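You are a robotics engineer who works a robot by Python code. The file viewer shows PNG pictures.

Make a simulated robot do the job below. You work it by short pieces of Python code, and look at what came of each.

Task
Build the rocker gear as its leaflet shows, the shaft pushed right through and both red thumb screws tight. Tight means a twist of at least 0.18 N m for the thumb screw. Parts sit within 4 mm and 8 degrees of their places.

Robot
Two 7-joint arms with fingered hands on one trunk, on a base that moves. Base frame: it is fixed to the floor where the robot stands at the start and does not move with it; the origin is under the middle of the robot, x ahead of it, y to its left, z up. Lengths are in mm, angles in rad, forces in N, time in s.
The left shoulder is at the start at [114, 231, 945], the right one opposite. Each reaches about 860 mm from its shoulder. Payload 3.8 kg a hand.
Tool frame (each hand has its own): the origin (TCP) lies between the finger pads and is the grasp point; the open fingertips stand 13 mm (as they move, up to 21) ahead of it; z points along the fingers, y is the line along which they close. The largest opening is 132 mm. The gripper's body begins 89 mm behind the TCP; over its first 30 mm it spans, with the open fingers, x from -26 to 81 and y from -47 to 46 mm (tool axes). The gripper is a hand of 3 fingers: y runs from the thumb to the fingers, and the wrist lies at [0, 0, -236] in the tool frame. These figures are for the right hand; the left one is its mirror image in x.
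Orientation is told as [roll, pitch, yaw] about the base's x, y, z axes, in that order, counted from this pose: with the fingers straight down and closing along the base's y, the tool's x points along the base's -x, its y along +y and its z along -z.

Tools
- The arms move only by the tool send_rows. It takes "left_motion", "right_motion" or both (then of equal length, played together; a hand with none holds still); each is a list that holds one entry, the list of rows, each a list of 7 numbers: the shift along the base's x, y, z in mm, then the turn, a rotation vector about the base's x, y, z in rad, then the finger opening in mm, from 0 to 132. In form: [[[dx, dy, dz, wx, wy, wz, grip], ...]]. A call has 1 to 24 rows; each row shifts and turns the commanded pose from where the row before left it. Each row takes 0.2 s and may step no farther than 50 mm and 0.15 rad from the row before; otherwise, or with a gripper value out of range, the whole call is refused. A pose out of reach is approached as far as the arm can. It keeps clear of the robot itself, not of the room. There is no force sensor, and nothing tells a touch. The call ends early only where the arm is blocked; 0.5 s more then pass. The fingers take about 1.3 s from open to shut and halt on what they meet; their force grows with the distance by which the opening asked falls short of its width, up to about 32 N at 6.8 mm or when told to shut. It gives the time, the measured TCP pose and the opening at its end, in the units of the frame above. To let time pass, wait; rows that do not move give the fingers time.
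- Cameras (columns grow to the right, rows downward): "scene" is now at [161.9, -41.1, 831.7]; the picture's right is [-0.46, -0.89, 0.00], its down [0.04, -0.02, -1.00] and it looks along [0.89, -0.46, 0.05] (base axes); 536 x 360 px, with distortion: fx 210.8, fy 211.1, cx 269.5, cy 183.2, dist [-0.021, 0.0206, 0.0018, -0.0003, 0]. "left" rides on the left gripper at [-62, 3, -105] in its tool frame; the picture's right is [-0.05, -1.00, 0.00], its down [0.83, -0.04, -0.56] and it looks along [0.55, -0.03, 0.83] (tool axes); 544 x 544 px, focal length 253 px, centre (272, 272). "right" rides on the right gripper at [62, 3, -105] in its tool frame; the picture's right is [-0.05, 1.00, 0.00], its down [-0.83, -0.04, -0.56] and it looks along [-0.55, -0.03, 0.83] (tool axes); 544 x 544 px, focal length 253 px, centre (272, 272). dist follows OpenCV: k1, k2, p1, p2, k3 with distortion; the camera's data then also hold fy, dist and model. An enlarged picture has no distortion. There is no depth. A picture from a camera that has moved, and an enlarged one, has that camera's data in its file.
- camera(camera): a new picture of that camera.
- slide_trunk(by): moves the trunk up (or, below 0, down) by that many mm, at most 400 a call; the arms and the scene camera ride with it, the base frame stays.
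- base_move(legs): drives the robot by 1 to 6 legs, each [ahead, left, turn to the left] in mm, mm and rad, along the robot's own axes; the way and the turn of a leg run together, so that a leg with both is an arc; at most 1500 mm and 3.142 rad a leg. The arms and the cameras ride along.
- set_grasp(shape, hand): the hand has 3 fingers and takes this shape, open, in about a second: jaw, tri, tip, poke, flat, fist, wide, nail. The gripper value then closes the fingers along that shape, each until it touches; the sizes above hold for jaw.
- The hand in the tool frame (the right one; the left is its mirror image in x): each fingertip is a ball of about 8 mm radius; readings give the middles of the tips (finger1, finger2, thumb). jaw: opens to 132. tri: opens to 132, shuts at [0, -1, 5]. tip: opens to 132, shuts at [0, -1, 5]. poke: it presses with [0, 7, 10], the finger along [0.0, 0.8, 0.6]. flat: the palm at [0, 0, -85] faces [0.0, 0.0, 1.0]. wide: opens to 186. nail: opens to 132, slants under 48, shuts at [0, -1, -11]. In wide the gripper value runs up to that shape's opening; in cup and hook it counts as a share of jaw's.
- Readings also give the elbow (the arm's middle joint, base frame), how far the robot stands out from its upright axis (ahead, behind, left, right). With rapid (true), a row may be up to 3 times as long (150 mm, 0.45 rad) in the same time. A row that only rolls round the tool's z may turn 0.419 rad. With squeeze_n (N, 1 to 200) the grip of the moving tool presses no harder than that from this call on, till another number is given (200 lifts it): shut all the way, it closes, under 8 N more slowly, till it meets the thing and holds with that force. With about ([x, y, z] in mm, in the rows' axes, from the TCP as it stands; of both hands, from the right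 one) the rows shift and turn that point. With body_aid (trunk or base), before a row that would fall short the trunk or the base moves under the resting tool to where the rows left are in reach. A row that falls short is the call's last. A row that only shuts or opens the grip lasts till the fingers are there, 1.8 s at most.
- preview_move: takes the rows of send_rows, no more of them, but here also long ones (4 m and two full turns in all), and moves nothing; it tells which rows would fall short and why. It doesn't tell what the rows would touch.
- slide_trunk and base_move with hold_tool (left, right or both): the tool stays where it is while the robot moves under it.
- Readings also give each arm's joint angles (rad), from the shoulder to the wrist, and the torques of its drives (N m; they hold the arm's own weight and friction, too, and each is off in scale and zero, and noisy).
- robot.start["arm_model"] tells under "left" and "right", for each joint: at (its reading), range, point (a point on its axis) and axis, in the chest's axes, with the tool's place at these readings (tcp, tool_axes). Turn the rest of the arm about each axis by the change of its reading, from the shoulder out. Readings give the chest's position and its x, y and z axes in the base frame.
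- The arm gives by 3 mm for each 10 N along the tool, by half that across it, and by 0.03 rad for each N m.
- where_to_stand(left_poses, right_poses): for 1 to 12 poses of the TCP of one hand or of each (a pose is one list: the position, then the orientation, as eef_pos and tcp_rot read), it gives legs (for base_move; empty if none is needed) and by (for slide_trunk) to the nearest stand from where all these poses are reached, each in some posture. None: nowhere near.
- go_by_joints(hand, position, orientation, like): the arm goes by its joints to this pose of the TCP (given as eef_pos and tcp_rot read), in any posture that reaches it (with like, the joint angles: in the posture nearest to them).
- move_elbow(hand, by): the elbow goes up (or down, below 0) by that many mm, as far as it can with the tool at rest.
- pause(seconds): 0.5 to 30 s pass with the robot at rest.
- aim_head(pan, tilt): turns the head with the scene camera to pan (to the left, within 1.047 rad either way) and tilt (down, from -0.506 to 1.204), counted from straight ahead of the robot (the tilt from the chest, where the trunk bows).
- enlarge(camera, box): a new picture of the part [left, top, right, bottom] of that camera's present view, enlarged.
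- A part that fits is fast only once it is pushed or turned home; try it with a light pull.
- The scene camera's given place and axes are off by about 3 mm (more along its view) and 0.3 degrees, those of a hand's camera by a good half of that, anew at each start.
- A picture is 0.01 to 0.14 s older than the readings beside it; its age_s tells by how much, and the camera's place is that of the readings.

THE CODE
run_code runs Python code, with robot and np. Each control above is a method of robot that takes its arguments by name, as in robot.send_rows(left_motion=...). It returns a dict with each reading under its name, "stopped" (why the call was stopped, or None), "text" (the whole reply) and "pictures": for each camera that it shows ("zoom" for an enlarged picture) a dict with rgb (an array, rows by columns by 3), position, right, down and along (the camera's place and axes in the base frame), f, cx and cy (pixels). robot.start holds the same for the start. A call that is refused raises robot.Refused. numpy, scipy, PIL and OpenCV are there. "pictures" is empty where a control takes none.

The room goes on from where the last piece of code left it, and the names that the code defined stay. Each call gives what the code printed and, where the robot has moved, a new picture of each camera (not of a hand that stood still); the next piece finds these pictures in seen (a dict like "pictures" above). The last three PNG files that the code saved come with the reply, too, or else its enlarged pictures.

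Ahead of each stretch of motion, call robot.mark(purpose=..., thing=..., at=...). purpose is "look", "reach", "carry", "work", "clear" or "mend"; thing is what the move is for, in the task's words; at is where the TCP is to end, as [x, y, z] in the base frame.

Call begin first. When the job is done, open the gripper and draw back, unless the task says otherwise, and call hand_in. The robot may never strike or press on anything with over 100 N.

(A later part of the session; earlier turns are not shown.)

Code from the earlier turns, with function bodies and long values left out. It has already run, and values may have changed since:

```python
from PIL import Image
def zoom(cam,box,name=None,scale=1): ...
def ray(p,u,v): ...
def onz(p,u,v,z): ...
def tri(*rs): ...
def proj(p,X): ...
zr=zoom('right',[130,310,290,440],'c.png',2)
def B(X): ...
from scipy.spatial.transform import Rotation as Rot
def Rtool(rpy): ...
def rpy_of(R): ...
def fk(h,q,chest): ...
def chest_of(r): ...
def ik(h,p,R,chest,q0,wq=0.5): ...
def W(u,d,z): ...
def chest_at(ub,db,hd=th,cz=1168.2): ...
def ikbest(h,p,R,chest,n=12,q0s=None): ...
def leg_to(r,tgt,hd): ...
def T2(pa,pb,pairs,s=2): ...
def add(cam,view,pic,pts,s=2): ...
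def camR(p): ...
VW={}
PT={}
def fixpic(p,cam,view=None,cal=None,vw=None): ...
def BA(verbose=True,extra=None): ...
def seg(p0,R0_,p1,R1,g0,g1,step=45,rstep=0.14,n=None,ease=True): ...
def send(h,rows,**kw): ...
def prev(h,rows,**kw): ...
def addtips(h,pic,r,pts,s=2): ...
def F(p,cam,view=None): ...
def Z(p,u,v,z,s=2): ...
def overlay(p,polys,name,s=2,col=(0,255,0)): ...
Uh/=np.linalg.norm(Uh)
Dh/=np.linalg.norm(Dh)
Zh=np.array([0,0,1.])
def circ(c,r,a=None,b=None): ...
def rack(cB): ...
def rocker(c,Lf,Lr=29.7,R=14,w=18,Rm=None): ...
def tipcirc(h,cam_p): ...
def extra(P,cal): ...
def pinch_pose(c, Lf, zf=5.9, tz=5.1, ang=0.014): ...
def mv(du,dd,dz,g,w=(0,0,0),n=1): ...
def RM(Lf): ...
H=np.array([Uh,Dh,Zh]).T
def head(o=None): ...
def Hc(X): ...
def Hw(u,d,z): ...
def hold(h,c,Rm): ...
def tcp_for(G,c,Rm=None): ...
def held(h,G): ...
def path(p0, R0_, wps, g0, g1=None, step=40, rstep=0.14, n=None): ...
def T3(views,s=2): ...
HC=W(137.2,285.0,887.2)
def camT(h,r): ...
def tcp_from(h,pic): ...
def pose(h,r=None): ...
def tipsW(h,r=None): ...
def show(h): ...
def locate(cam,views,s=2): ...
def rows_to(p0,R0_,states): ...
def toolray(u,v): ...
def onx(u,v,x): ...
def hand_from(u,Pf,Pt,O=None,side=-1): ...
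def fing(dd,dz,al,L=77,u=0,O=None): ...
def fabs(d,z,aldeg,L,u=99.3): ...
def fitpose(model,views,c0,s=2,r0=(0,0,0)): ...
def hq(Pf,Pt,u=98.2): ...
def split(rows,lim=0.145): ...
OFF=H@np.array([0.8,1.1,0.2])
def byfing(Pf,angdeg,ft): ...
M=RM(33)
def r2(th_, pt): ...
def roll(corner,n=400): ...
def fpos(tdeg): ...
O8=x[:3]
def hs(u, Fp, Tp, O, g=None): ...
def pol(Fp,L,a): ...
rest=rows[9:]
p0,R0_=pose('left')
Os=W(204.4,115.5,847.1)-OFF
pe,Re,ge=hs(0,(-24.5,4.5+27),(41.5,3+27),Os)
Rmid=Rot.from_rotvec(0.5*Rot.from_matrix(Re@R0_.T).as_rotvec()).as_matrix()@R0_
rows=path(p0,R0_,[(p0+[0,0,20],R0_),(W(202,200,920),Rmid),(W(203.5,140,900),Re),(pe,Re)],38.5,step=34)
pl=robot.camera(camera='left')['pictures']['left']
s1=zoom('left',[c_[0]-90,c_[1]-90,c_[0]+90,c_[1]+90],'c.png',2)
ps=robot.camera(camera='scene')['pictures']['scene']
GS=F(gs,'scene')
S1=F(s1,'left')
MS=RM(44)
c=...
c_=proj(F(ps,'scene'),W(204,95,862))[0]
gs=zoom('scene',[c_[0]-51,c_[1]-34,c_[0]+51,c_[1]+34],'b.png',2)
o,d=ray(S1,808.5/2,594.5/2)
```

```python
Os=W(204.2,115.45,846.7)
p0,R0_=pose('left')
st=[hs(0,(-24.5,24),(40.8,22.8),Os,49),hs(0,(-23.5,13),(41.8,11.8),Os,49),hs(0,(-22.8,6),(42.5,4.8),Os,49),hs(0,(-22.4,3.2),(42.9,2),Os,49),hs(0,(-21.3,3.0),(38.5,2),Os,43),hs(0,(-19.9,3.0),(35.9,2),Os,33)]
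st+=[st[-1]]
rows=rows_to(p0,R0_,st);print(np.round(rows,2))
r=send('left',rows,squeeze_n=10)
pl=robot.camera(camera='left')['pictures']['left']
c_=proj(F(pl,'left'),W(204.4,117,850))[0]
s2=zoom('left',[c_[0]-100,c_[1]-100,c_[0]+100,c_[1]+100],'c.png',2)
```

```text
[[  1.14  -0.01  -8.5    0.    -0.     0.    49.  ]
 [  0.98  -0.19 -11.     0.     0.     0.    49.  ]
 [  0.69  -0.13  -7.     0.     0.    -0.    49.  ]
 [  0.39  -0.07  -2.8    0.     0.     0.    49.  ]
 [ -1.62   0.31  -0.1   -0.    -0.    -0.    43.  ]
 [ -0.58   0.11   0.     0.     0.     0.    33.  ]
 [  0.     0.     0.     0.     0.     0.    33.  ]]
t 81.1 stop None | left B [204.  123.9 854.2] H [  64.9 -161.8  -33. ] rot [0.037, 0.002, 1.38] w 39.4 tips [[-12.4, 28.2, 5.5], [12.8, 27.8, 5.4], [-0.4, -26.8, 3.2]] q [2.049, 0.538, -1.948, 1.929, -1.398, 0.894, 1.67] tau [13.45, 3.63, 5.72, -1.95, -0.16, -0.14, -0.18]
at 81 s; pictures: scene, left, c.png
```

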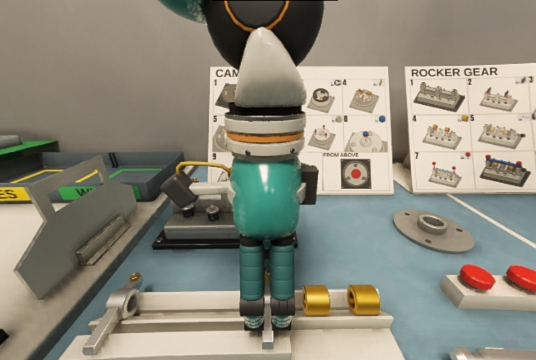

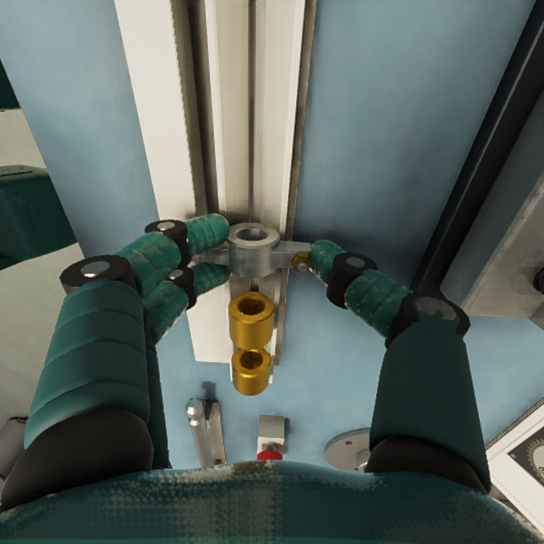

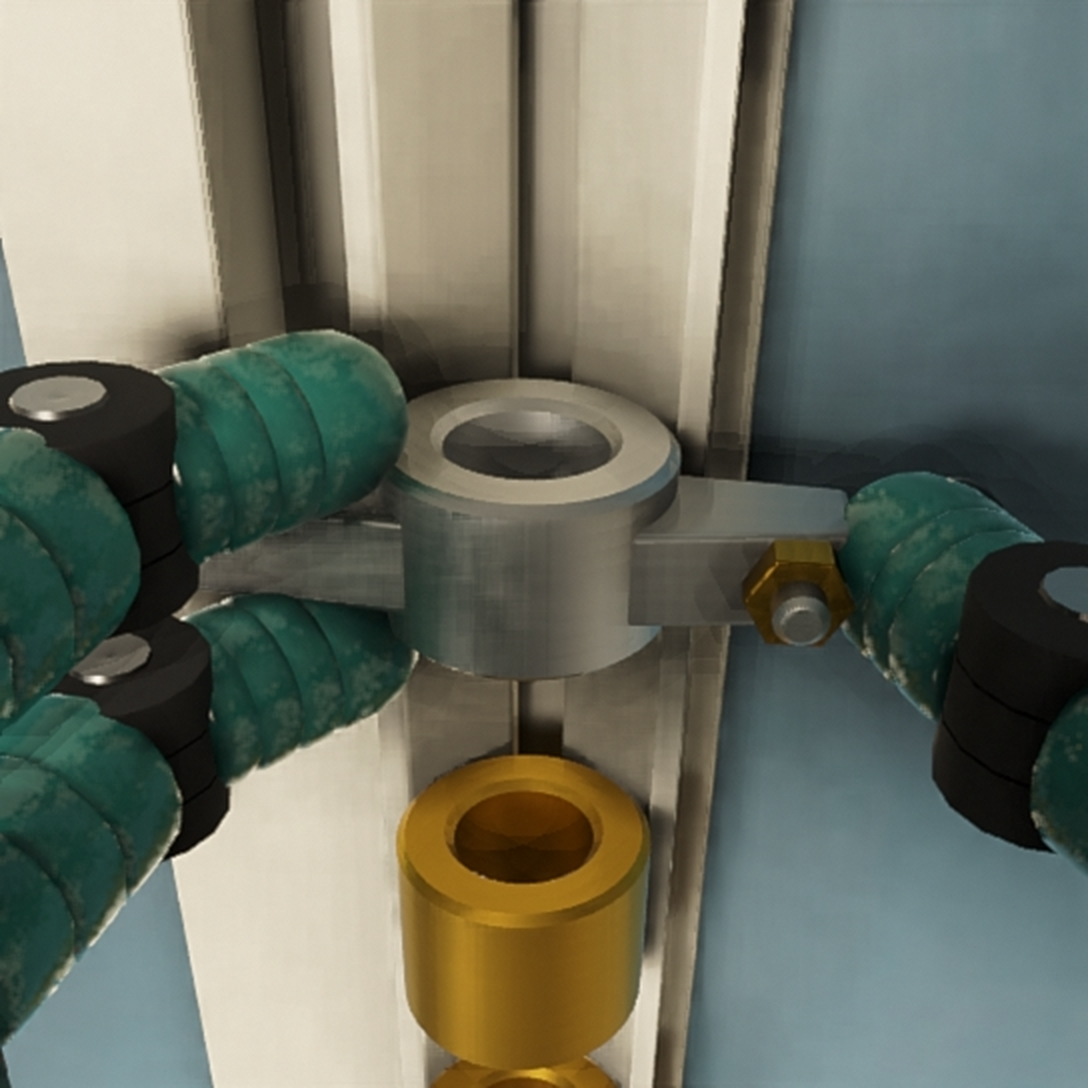

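```python
S2=F(s2,'left')
c,Rm=fitpose(MS,[(S2,{'nut':(802,621),'rL':(402,527),'rR':(403,611),'bL':(633,541),'bR':(630,626),'fL':(527,445)})],W(204,115,847))
for t in tipsW('left'): print(B(t).round(1),(H.T@(t-c)).round(1))
```

```text
fit [204.67 114.9  847.27] rot(u,d,z) deg [-1.8 -4.3 -1.1] rms 0.15
[191.8  95.4 849.7] [-13.1 -19.3   2.4]
[217.   96.  849.9] [ 12.1 -19.    2.6]
[203.4 150.6 850. ] [-0.9 35.7  2.7]
at 81 s; pictures: none, as the robot has not moved
```

```python
Rm=H@Rot.from_rotvec(np.radians([-0.5,-0.5,-0.8])).as_matrix()
G=hold('left',W(204.4,114.9,847.2),Rm)
p0,R0_=pose('left')
O7=H@np.array([0.5,-0.5,1.3])
pe,Re=tcp_for(G,Hw(23.5,-8,25)-O7)
wps=[(p0+[0,0,26],R0_),(tcp_for(G,W(196,145,901))[0],Re),(tcp_for(G,W(174,225,917))[0],Re),(pe,Re)]
rows=path(p0,R0_,wps,33,step=32)
print(np.round(rows,1),rpy_of(Re))
robot.mark(purpose='carry',thing='long silver rocker to the right inner place',at=[float(v) for v in pe-[0,0,25]])
r=send('left',rows)
pl9=pl=robot.camera(camera='left')['pictures']['left']
c_=proj(F(pl,'left'),Hw(20,-5,15))[0]
g9=zoom('left',[c_[0]-100,c_[1]-120,c_[0]+100,c_[1]+80],'c.png',2)
Image.fromarray(pl['rgb']).resize((1088,1088),Image.LANCZOS).save('a.png')
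ps=robot.camera(camera='scene')['pictures']['scene']
c_=proj(F(ps,'scene'),Hw(35,-5,10))[0]
gs=zoom('scene',[c_[0]-45,c_[1]-32,c_[0]+45,c_[1]+28],None,2)
GS=F(gs,'scene');overlay(GS,rocker(Hw(63,0,0),33),'b.png')
```

```text
[[ 0.   0.  15.8  0.   0.   0.  33. ]
 [15.9  1.2 24.5  0.  -0.   0.  33. ]
 [26.2  1.9 15.7  0.  -0.   0.  33. ]
 [31.   2.2  6.   0.   0.   0.  33. ]
 [31.   2.2  6.   0.   0.   0.  33. ]
 [31.3  1.9 -0.5  0.   0.   0.  33. ]
 [22.   1.2 -2.5  0.   0.   0.  33. ]
 [11.   0.6 -1.2  0.   0.   0.  33. ]] [ 0.03 -0.01  1.39]
t 83.1 stop None | left B [160.4 288.9 916.7] H [23.3  3.6 29.5] rot [0.031, -0.009, 1.4] w 39.0 tips [[-11.8, 26.9, 4.8], [12.1, 26.9, 5.4], [-0.4, -26.8, 3.2]] q [1.983, 0.628, -1.833, 1.401, -1.164, 1.183, 1.072] tau [16.92, 5.34, 5.83, -2.59, -0.18, 0.03, -0.13]
at 83 s; pictures: scene, left, c.png, a.png, b.png
```

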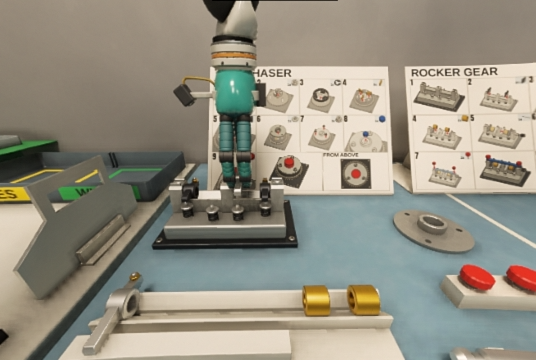

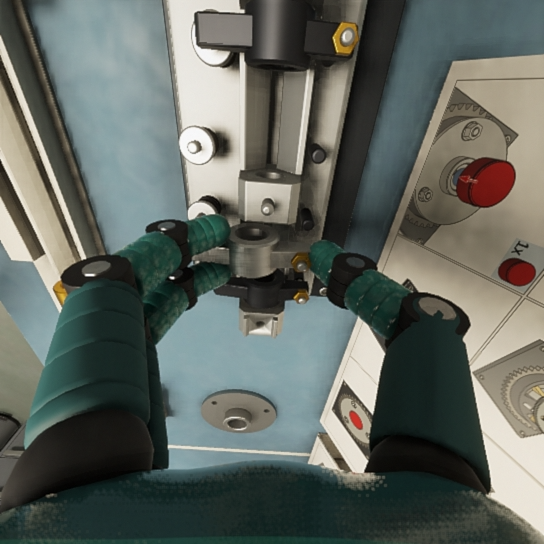

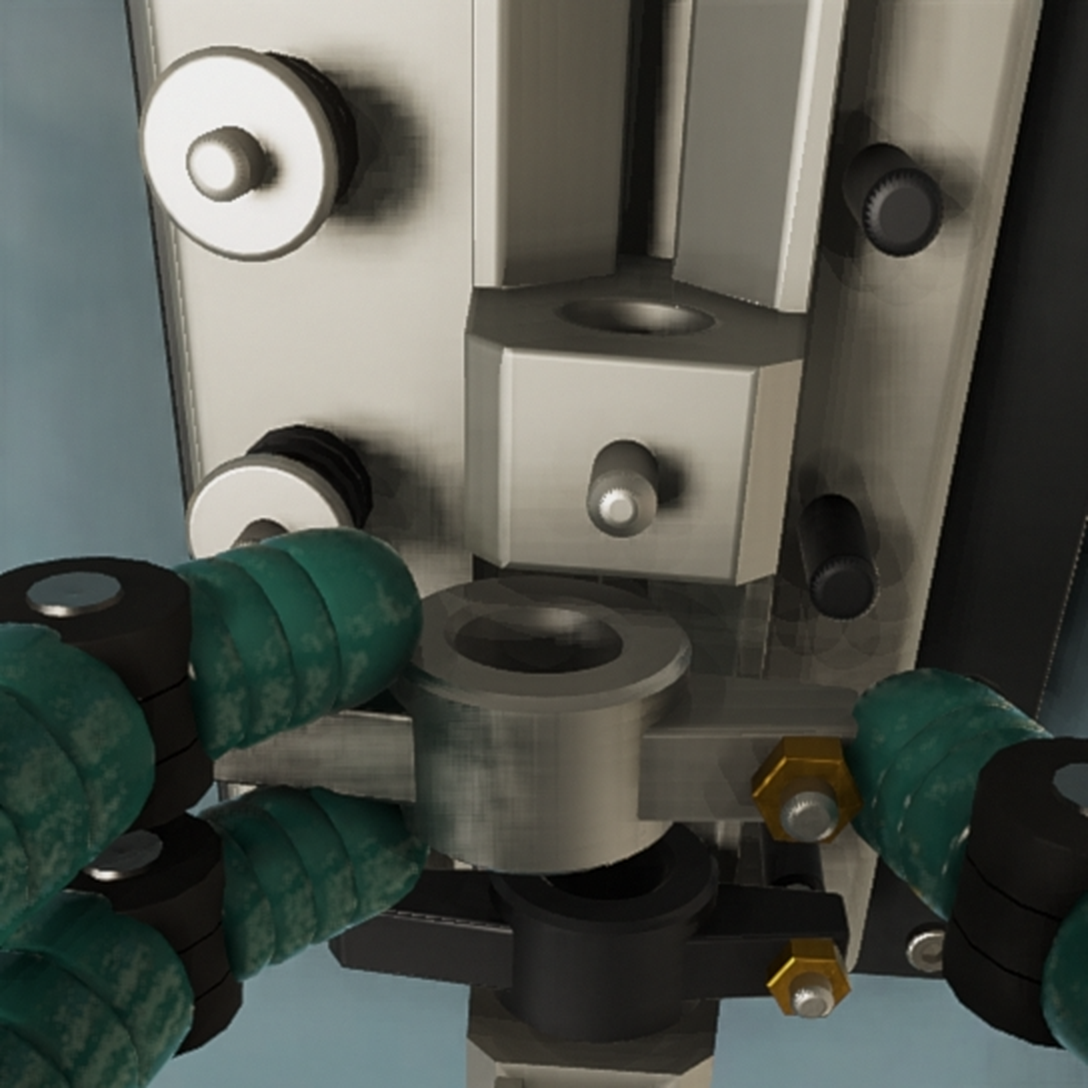

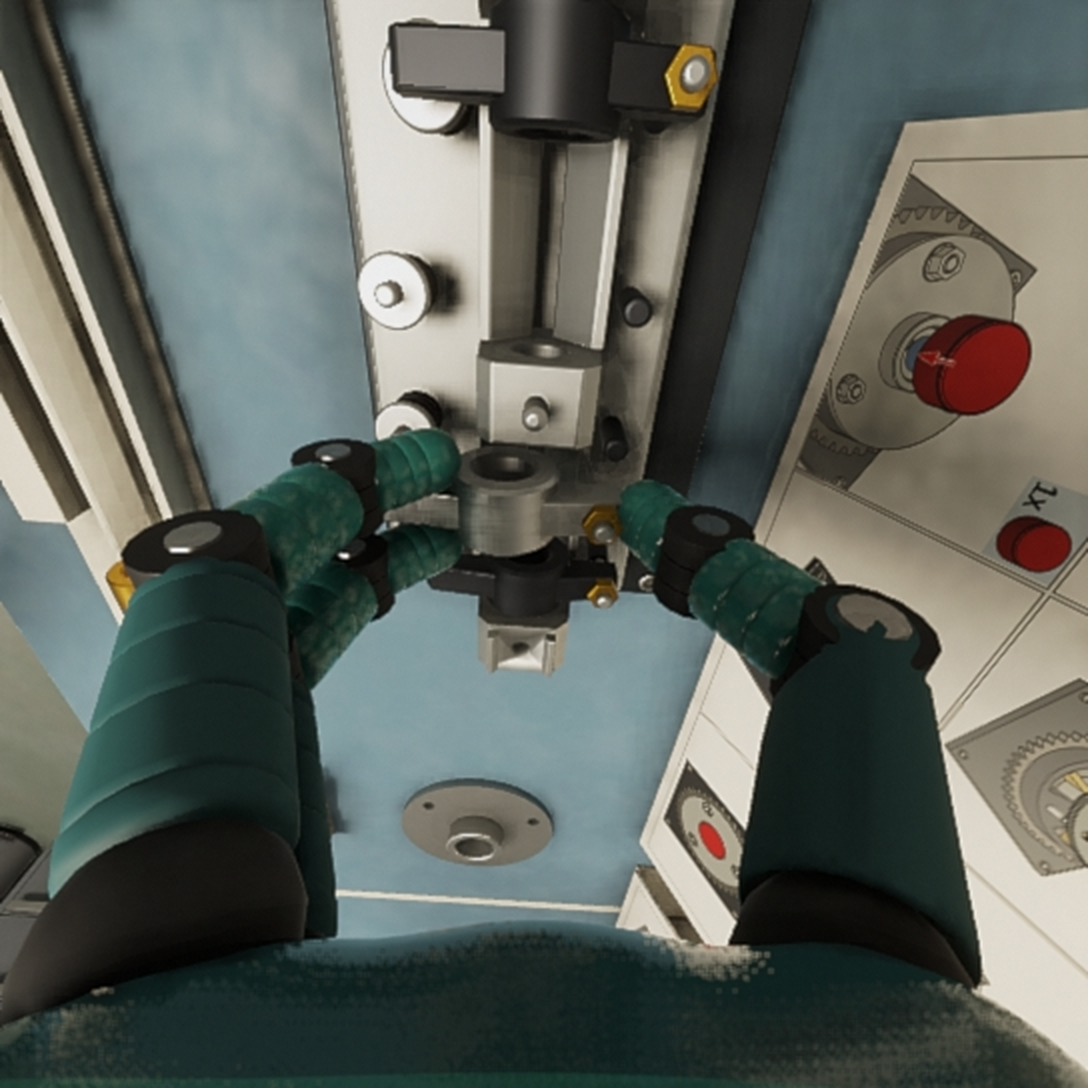

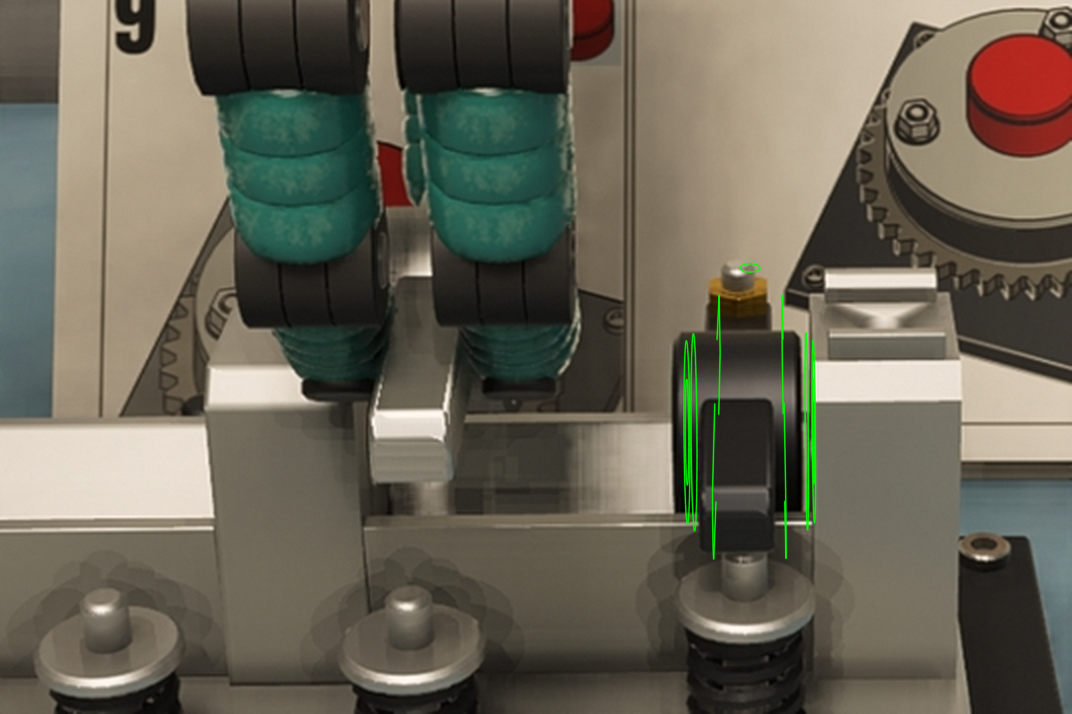

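```python
x=locate('left',[(pl9,{'V2':(386,294),'pin':(534,420),'P3':(616,450)}),(g9,{'V2':(214,166),'P3':(843,592),'pin':(619,507)})])
VW['l9']=x;O9=x[:3]
G9=F(g9,'left','l9')
c,Rm=fitpose(MS,[(G9,{'nut':(809,819),'rL':(412,720),'rR':(414,802),'bL':(640,735),'bR':(639,820),'fL':(533,639)})],Hw(23,-8,27))
print('silver',Hc(c))
cd,Rd=fitpose(M,[(G9,{'nut':(812,1003),'rL':(513,927),'rR':(513,986),'bL':(690,941),'bR':(688,1001)})],Hw(62,0,0));print('dark2',Hc(cd))
print(proj(GS,c+Rm@np.array([0,-44,1.5]))*2, proj(GS,PT['V3'])*2)
c_=proj(F(ps,'scene'),W(280,116,850))[0]
gsp=zoom('scene',[c_[0]-45,c_[1]-30,c_[0]+45,c_[1]+30],None,2)
GSP=F(gsp,'scene')
def spacer(c,Ls=24,Rm=None):
    u_,d_,z_=(Uh,Dh,Zh) if Rm is None else Rm
    return [circ(c+u_*s*Ls/2,13,d_,z_) for s in(-1,1)]+[circ(c+u_*s*(Ls/2-1),14,d_,z_) for s in(-1,1)]+[circ(c+u_*s*Ls/2,7.5,d_,z_) for s in(-1,)]
overlay(GSP,spacer(W(255,116,847.1))+spacer(W(305,116.6,847.1)),'b.png')
```

```text
cam corr H [-0.95 -1.18 -0.12] [-0.5 -0.1  1.5] res [-0.3  0.3 -0.3 -0.2  0.1  0.3  0.2  0.   0.3 -0.1 -0.1 -0.2]
fit [160.35 278.65 908.81] rot(u,d,z) deg [-0.9 -2.1 -0. ] rms 0.23
silver [23.08 -6.61 21.61]
fit [197.43 287.18 888.64] rot(u,d,z) deg [ 2.7 -2.   1.9] rms 0.22
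dark2 [60.25  1.49  1.44]
[[412.97 456.27]] [[411.12 598.46]]
at 83 s; pictures: b.png
```

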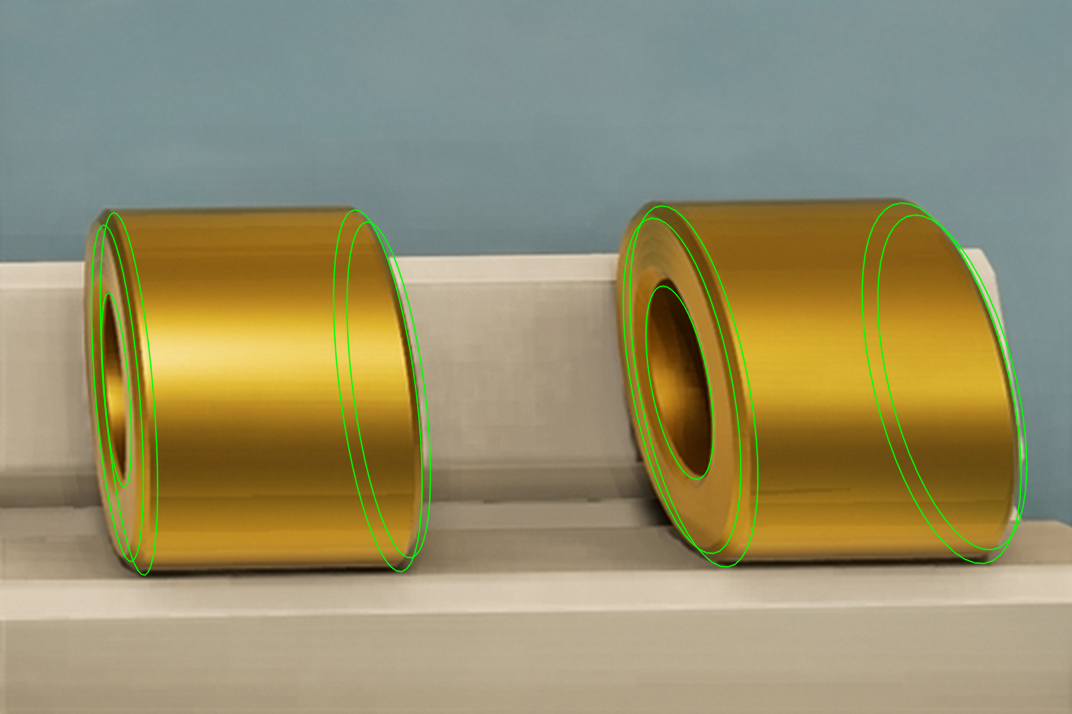

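```python
Rm=H@Rot.from_rotvec(np.radians([-0.5,-0.5,0.0])).as_matrix()
G=hold('left',Hw(23.1,-6.6,21.7),Rm)
p0,R0_=pose('left')
wp=[(22.3,-6.3,16),(21.2,-5.8,9),(19.2,-5,5.8),(18.4,-3,2.8),(18.4,-1,0.3)]
st=[tcp_for(G,Hw(*w))+(33,) for w in wp]
rows=rows_to(p0,R0_,st)
r=send('left',rows)
print(Hc(held('left',G)[0]).round(1))
pl=robot.camera(camera='left')['pictures']['left']
c_=proj(F(pl,'left'),Hw(19,0,0))[0]
g10=zoom('left',[c_[0]-100,c_[1]-120,c_[0]+100,c_[1]+80],'c.png',2)
ps=robot.camera(camera='scene')['pictures']['scene']
c_=proj(F(ps,'scene'),Hw(30,-5,5))[0]
gs=zoom('scene',[c_[0]-45,c_[1]-32,c_[0]+45,c_[1]+28],'b.png',2)
```

```text
t 84.4 stop None | left B [155.9 291.  897.4] H [18.7  5.8 10.2] rot [0.023, -0.017, 1.401] w 39.1 tips [[-11.8, 26.9, 4.8], [12.5, 28.0, 4.7], [-0.1, -25.5, 3.8]] q [1.976, 0.611, -1.874, 1.388, -1.168, 1.141, 1.065] tau [14.21, 4.9, 4.72, -3.43, -0.67, 0.39, -0.26]
[18.5 -4.3  2.4]
at 84 s; pictures: scene, left, c.png, b.png
```

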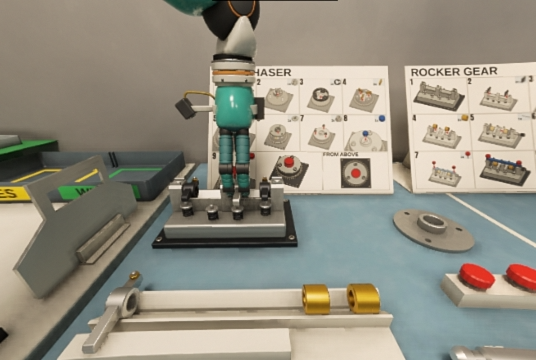

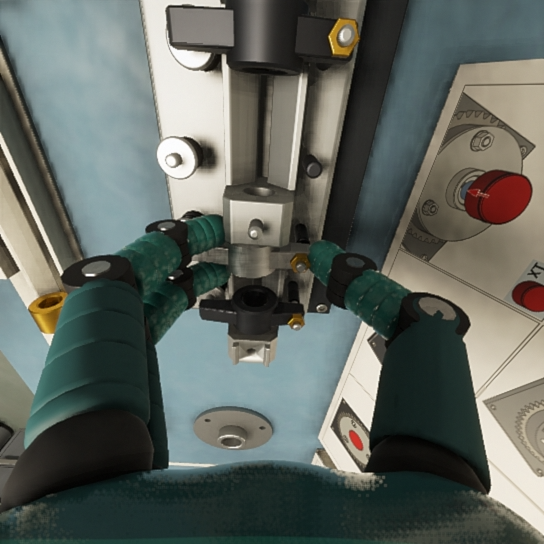

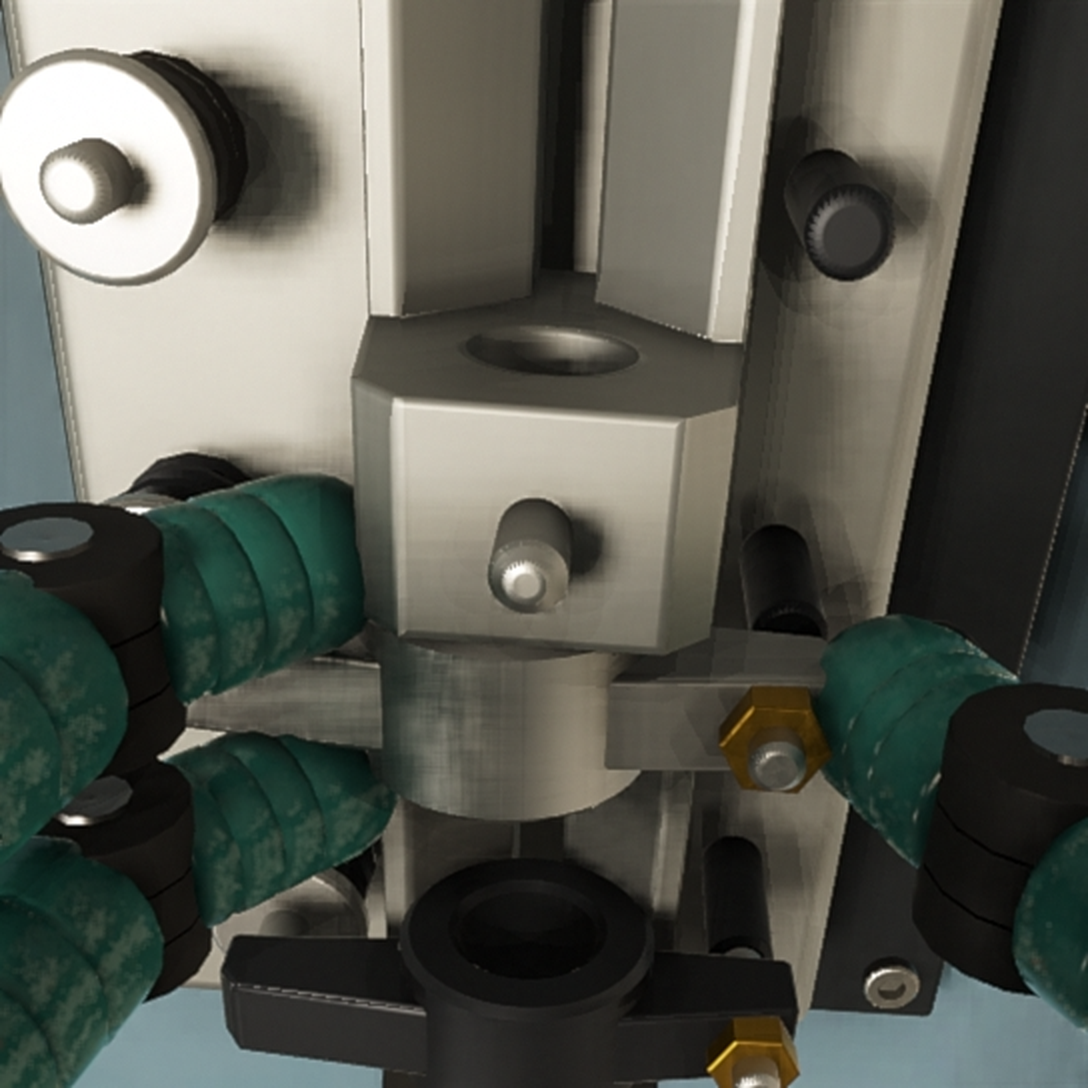

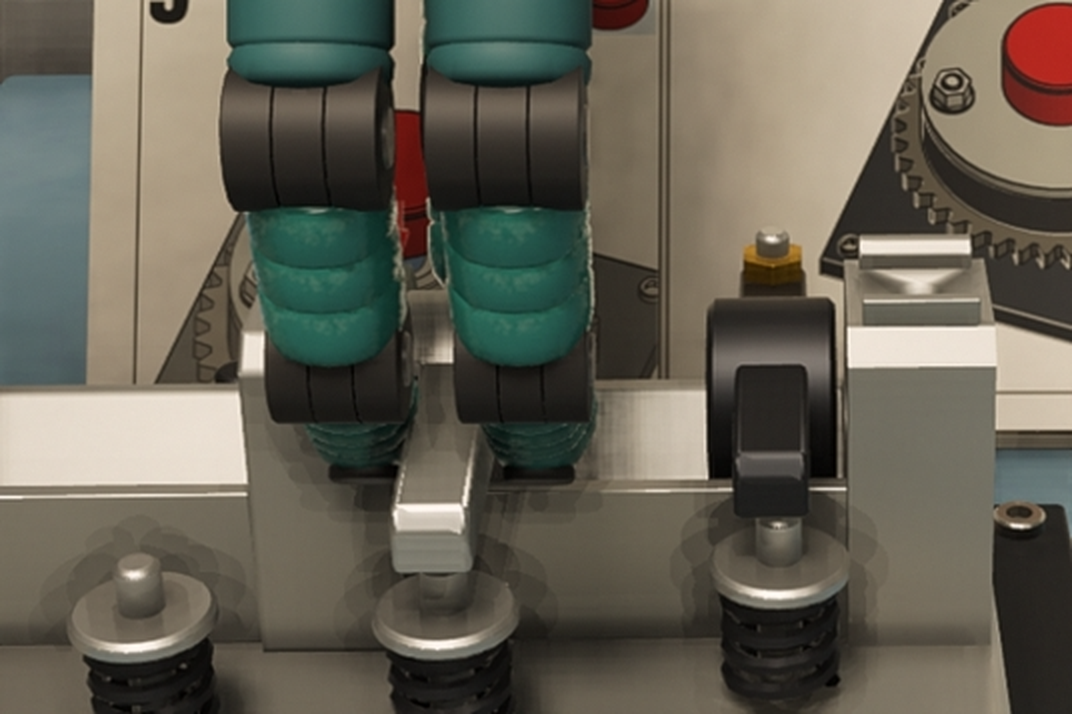

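```python
pc,Rc=st[-1][0],st[-1][1]   # last commanded pose
O=HC-O9;Fp=(-23.3,4.8);u=18.7
seq=[(Fp,pol(Fp,63,0)),(Fp,pol(Fp,63,7.5)),(Fp,pol(Fp,63,15)),(Fp,pol(Fp,63,22)),(Fp,pol(Fp,53,27.5)),(Fp,pol(Fp,43,31.5)),(Fp,pol(Fp,37.2,29)),(Fp,pol(Fp,37.2,22)),(Fp,pol(Fp,37.2,20.5))]
T=seq[-1][1]
seq+=[((d_,4.8),T) for d_ in(-28,-34,-40,-46,-52,-52)]
st=[hs(u,a,b,O) for a,b in seq]
rows=rows_to(pc,Rc,st);print(np.round(rows,2));print(np.round([b for a,b in seq],1))
robot.mark(purpose='clear',thing='long silver rocker at the right inner place',at=[float(v) for v in st[-1][0]])
r=send('left',rows[:9]);rest=rows[9:]
print([Hc(t+O9).round(1) for t in tipsW('left')])
pl=robot.camera(camera='left')['pictures']['left']
c_=proj(F(pl,'left'),Hw(19,-5,0))[0]
g10=zoom('left',[c_[0]-100,c_[1]-110,c_[0]+100,c_[1]+90],'c.png',2)
```

```text
[[-0.57 -0.94  1.15 -0.02 -0.   -0.02 46.  ]
 [-0.83  0.16  3.99 -0.02 -0.13  0.   46.  ]
 [-1.33  0.25  3.85 -0.02 -0.13 -0.   46.  ]
 [-1.68  0.32  3.4  -0.02 -0.12 -0.   46.  ]
 [-5.94  1.12  0.21 -0.02 -0.09  0.   36.  ]
 [-5.31  1.   -1.18 -0.01 -0.06 -0.   26.  ]
 [-1.86  0.35 -2.09  0.01  0.05 -0.   20.2 ]
 [ 1.41 -0.27 -1.75  0.02  0.12  0.   20.2 ]
 [ 0.27 -0.05 -0.4   0.    0.03 -0.   20.2 ]
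 [-2.17  0.41  0.07  0.01  0.04  0.   24.63]
 [-2.8   0.53  0.07  0.01  0.04 -0.   30.37]
 [-2.83  0.53  0.05  0.01  0.03  0.   36.17]
 [-2.85  0.54  0.04  0.    0.02 -0.   42.  ]
 [-2.87  0.54  0.03  0.    0.02  0.   47.87]
 [ 0.    0.    0.    0.    0.    0.   47.87]]
[[39.7  4.8]
 [39.2 13. ]
 [37.6 21.1]
 [35.1 28.4]
 [23.7 29.3]
 [13.4 27.3]
 [ 9.2 22.8]
 [11.2 18.7]
 [11.5 17.8]
 [11.5 17.8]
 [11.5 17.8]
 [11.5 17.8]
 [11.5 17.8]
 [11.5 17.8]
 [11.5 17.8]]
t 86.7 stop None | left B [156.1 276.6 903.1] H [18.8 -8.7 15.9] rot [-0.335, -0.002, 1.386] w 21.8 tips [[-11.3, 16.9, 3.7], [11.8, 15.5, 4.2], [1.0, -14.5, 1.1]] q [2.147, 0.66, -2.058, 1.82, -1.655, 0.852, 1.641] tau [13.93, 4.43, 4.78, -2.54, -0.39, 0.19, -0.16]
[array([  6.6, -24.6,   6.8]), array([ 29.7, -23.1,   6.7]), array([18.8,  4.2, 19.5])]
at 87 s; pictures: scene, left, c.png
```

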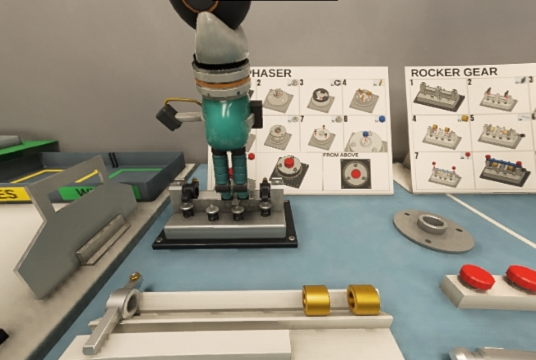

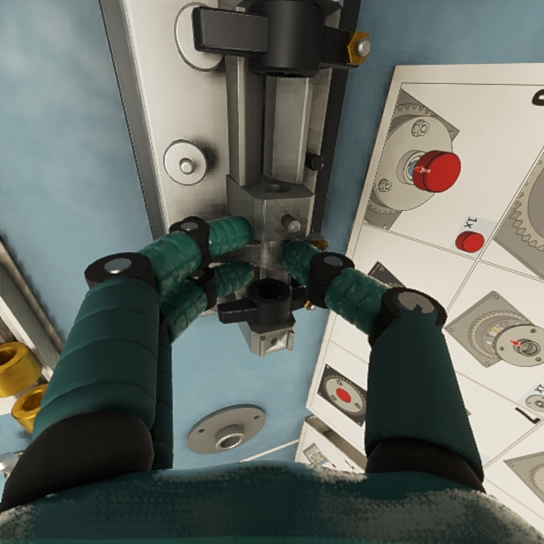

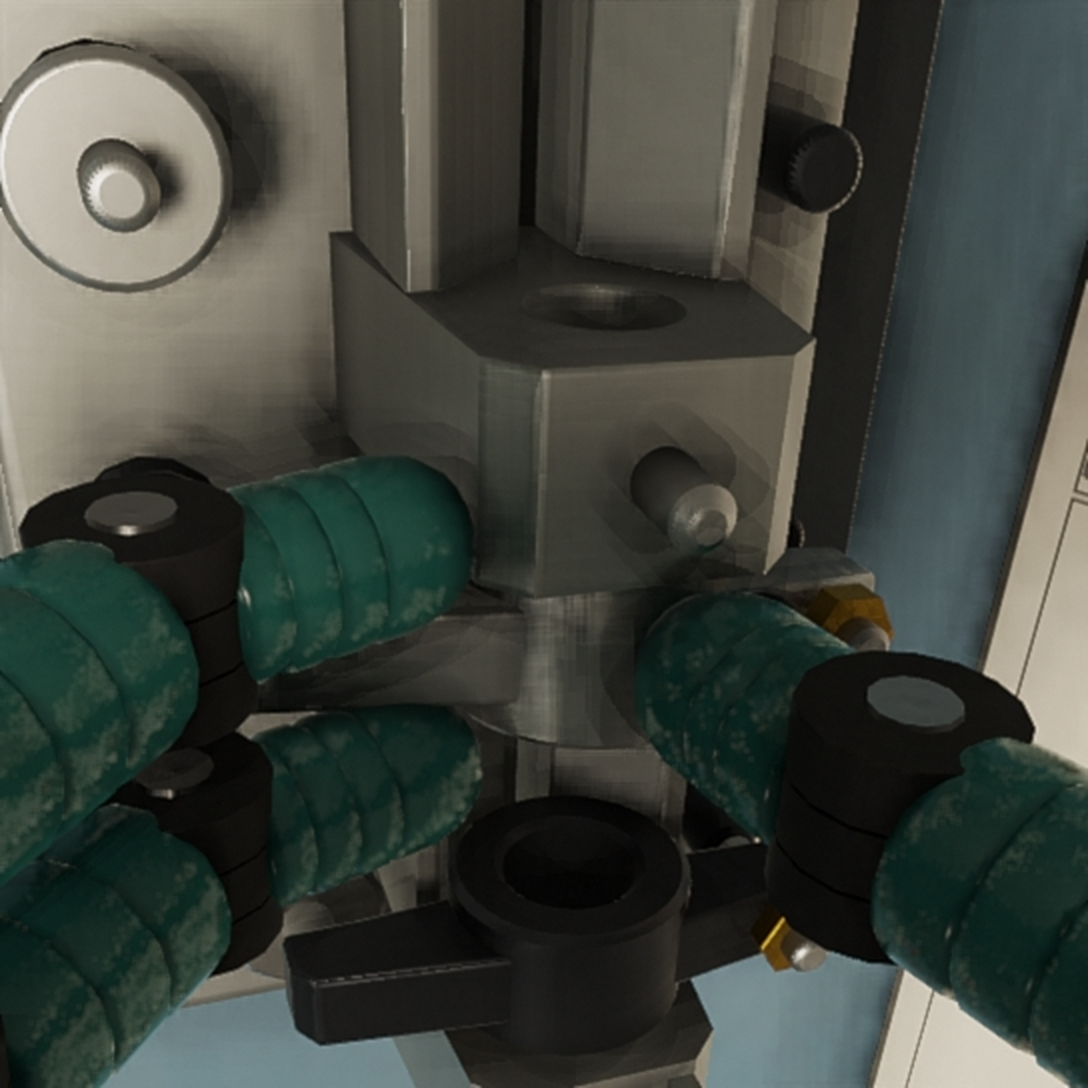

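```python
r=send('left',rest)
print([Hc(t+O9).round(1) for t in tipsW('left')])
pl=robot.camera(camera='left')['pictures']['left']
c_=proj(F(pl,'left'),Hw(19,-15,0))[0]
g10=zoom('left',[c_[0]-100,c_[1]-110,c_[0]+100,c_[1]+90],'c.png',2)
ps=robot.camera(camera='scene')['pictures']['scene']
c_=proj(F(ps,'scene'),Hw(30,-5,5))[0]
gs=zoom('scene',[c_[0]-45,c_[1]-32,c_[0]+45,c_[1]+28],'b.png',2)
```

```text
t 88.4 stop None | left B [155.7 264.4 902.1] H [ 18.2 -20.8  14.9] rot [-0.194, -0.004, 1.384] w 50.7 tips [[-11.9, 33.6, 4.4], [12.0, 32.9, 5.1], [-0.1, -33.7, 4.0]] q [2.11, 0.675, -2.0, 1.752, -1.447, 0.911, 1.44] tau [14.37, 4.38, 5.71, -3.0, -0.28, -0.01, -0.18]
[array([  5.4, -54.1,   4. ]), array([ 29.3, -53.3,   3.4]), array([17.2, 11.8, 17.4])]
at 88 s; pictures: scene, left, c.png, b.png
```

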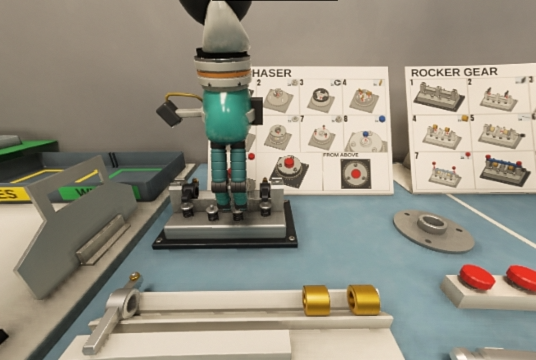

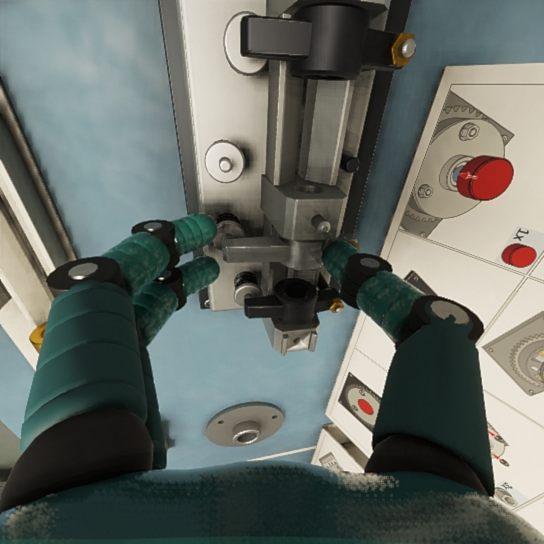

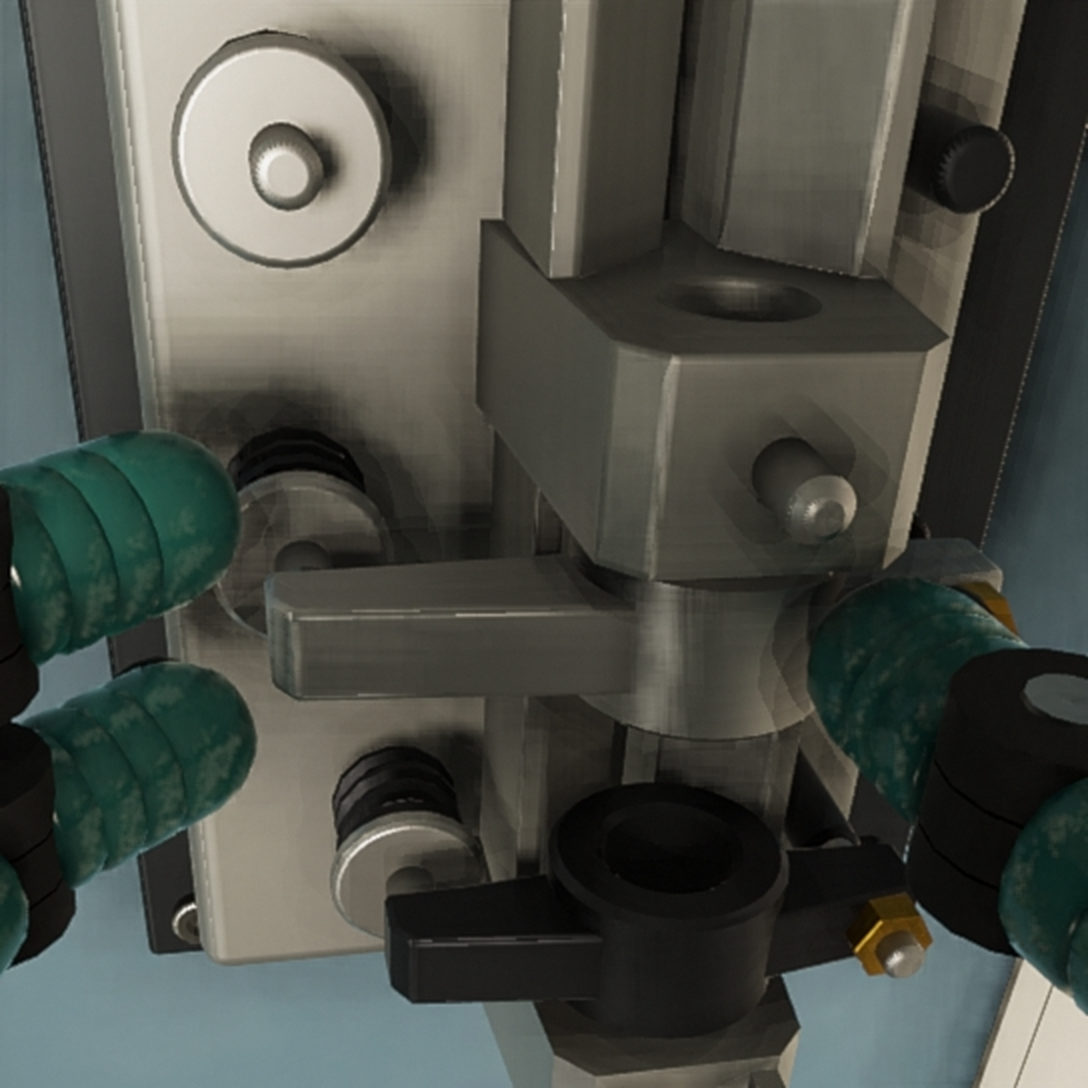

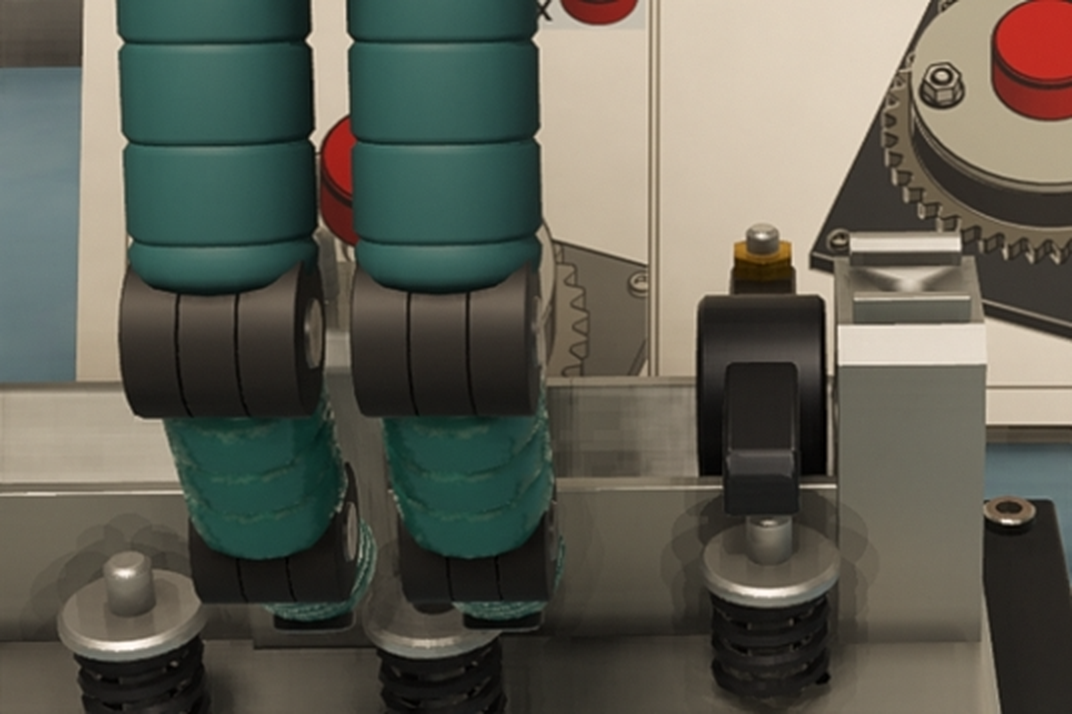

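```python
PS=F(ps,'scene')
z_=zoom('scene',[0,130,180,330],'b.png',2);Z=F(z_,'scene')
for uv in[(40,298),(138,222),(15,285),(65,157),(100,157)]: print(uv,B(onz(PS,*uv,821)).round(0))
print(B(PS['position']))
```

```text
(40, 298) [-68. 141. 821.]
(138, 222) [-38. 291. 821.]
(15, 285) [-117.  161.  821.]
(65, 157) [-503.  670.  821.]
(100, 157) [-383.  669.  821.]
[ 206.5   -31.18 1054.58]
at 88 s; pictures: b.png
```

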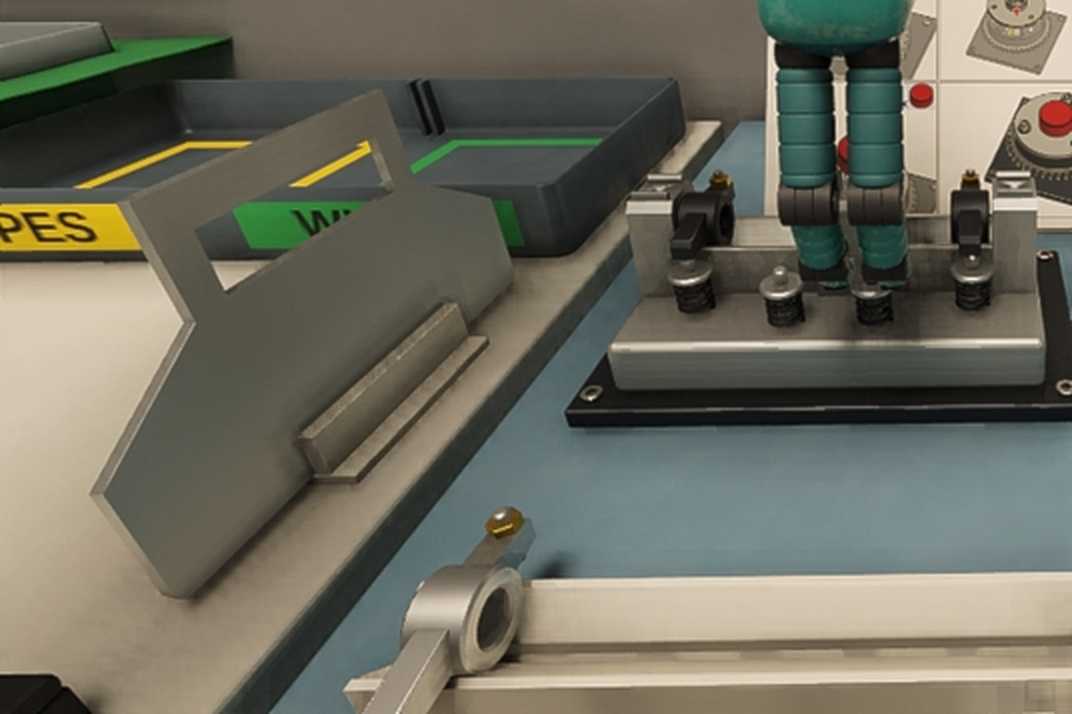

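```python
pics={}
for k,v in list(globals().items()):
    if isinstance(v,dict) and 'rgb' in v and 'position' in v: pics[k]=v
    elif isinstance(v,dict):
        vv=v.get('pictures',v)
        if isinstance(vv,dict):
            for k2,v2 in vv.items():
                if isinstance(v2,dict) and 'rgb' in v2: pics[k+'.'+str(k2)]=v2
for k,v in robot.start['pictures'].items(): pics['start.'+k]=v
X=W(-45,180,930);out=[]
for k,p in pics.items():
    dv=(X-np.array(p['position']))@np.array(p['along'])
    if dv<20: continue
    uv=proj(p,X)[0];h_,w_=p['rgb'].shape[:2]
    if -20<uv[0]<w_+20 and -20<uv[1]<h_+20: out.append(k);print(k,B(p['position']).round(0),uv.round(0),round(p['f']))
```

```text
Traceback (most recent call last):
  File "code104", line 8, in <module>
    for k2,v2 in vv.items():
                 ~~~~~~~~^^
RuntimeError: dictionary changed size during iteration
at 88 s; pictures: none, as the robot has not moved
```

```python
pics_={}
for k,v in list(globals().items()):
    if k in('pics','pics_'): continue
    if isinstance(v,dict) and 'rgb' in v and 'position' in v: pics_[k]=v
    elif isinstance(v,dict):
        vv=v.get('pictures',v)
        if isinstance(vv,dict):
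            for k2,v2 in list(vv.items()):
                if isinstance(v2,dict) and 'rgb' in v2: pics_[k+'.'+str(k2)]=v2
for k,v in robot.start['pictures'].items(): pics_['start.'+k]=v
X=W(-45,180,930);out=[]
for k,p in pics_.items():
    dv=(X-np.array(p['position']))@np.array(p['along'])
    if dv<20: continue
    uv=proj(p,X)[0];h_,w_=p['rgb'].shape[:2]
    if -20<uv[0]<w_+20 and -20<uv[1]<h_+20: out.append(k);print(k,B(p['position']).round(0),uv.round(0),round(p['f']))
```

```text
seen.scene [ 206.  -22. 1051.] [ 41. 203.] 211
zr [ 136. -681. 1416.] [533. 369.] 861
Z [ 206.  -31. 1055.] [105. 129.] 378
v.seen.scene [ 206.  -22. 1051.] [ 41. 203.] 211
v.zr [ 136. -681. 1416.] [533. 369.] 861
v.Z [ 206.  -31. 1055.] [105. 129.] 378
v.rr.left [ 216.  116. 1001.] [171. 489.] 253
v.ps [ 206.  -22. 1051.] [ 41. 203.] 211
v.PS [ 206.  -31. 1055.] [ 51. 202.] 212
v.z_ [ 206.  -22. 1051.] [ 88. 130.] 376
v.pics.seen.scene [ 206.  -22. 1051.] [ 41. 203.] 211
rr.left [ 216.  116. 1001.] [171. 489.] 253
ps [ 206.  -22. 1051.] [ 41. 203.] 211
PS [ 206.  -31. 1055.] [ 51. 202.] 212
z_ [ 206.  -22. 1051.] [ 88. 130.] 376
vv.seen.scene [ 206.  -22. 1051.] [ 41. 203.] 211
vv.zr [ 136. -681. 1416.] [533. 369.] 861
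vv.Z [ 206.  -31. 1055.] [105. 129.] 378
vv.rr.left [ 216.  116. 1001.] [171. 489.] 253
vv.ps [ 206.  -22. 1051.] [ 41. 203.] 211
vv.PS [ 206.  -31. 1055.] [ 51. 202.] 212
vv.z_ [ 206.  -22. 1051.] [ 88. 130.] 376
vv.pics.seen.scene [ 206.  -22. 1051.] [ 41. 203.] 211
v2 [ 206.  -22. 1051.] [ 41. 203.] 211
start.scene [-111. -819.  832.] [223. 172.] 211
start.right [ 136. -681. 1177.] [292. 488.] 253
at 88 s; pictures: none, as the robot has not moved
```

```python
Image.fromarray(zr['rgb']).resize((1088,1088),Image.LANCZOS).save('a.png')
p_=pics_['rr.left'];Image.fromarray(p_['rgb']).resize((1088,1088),Image.LANCZOS).save('c.png')
p_=pics_['start.scene'];Image.fromarray(p_['rgb'][130:210,180:300]).resize((1080,720),Image.LANCZOS).save('b.png')
```

```text
at 88 s; pictures: a.png, c.png, b.png
```

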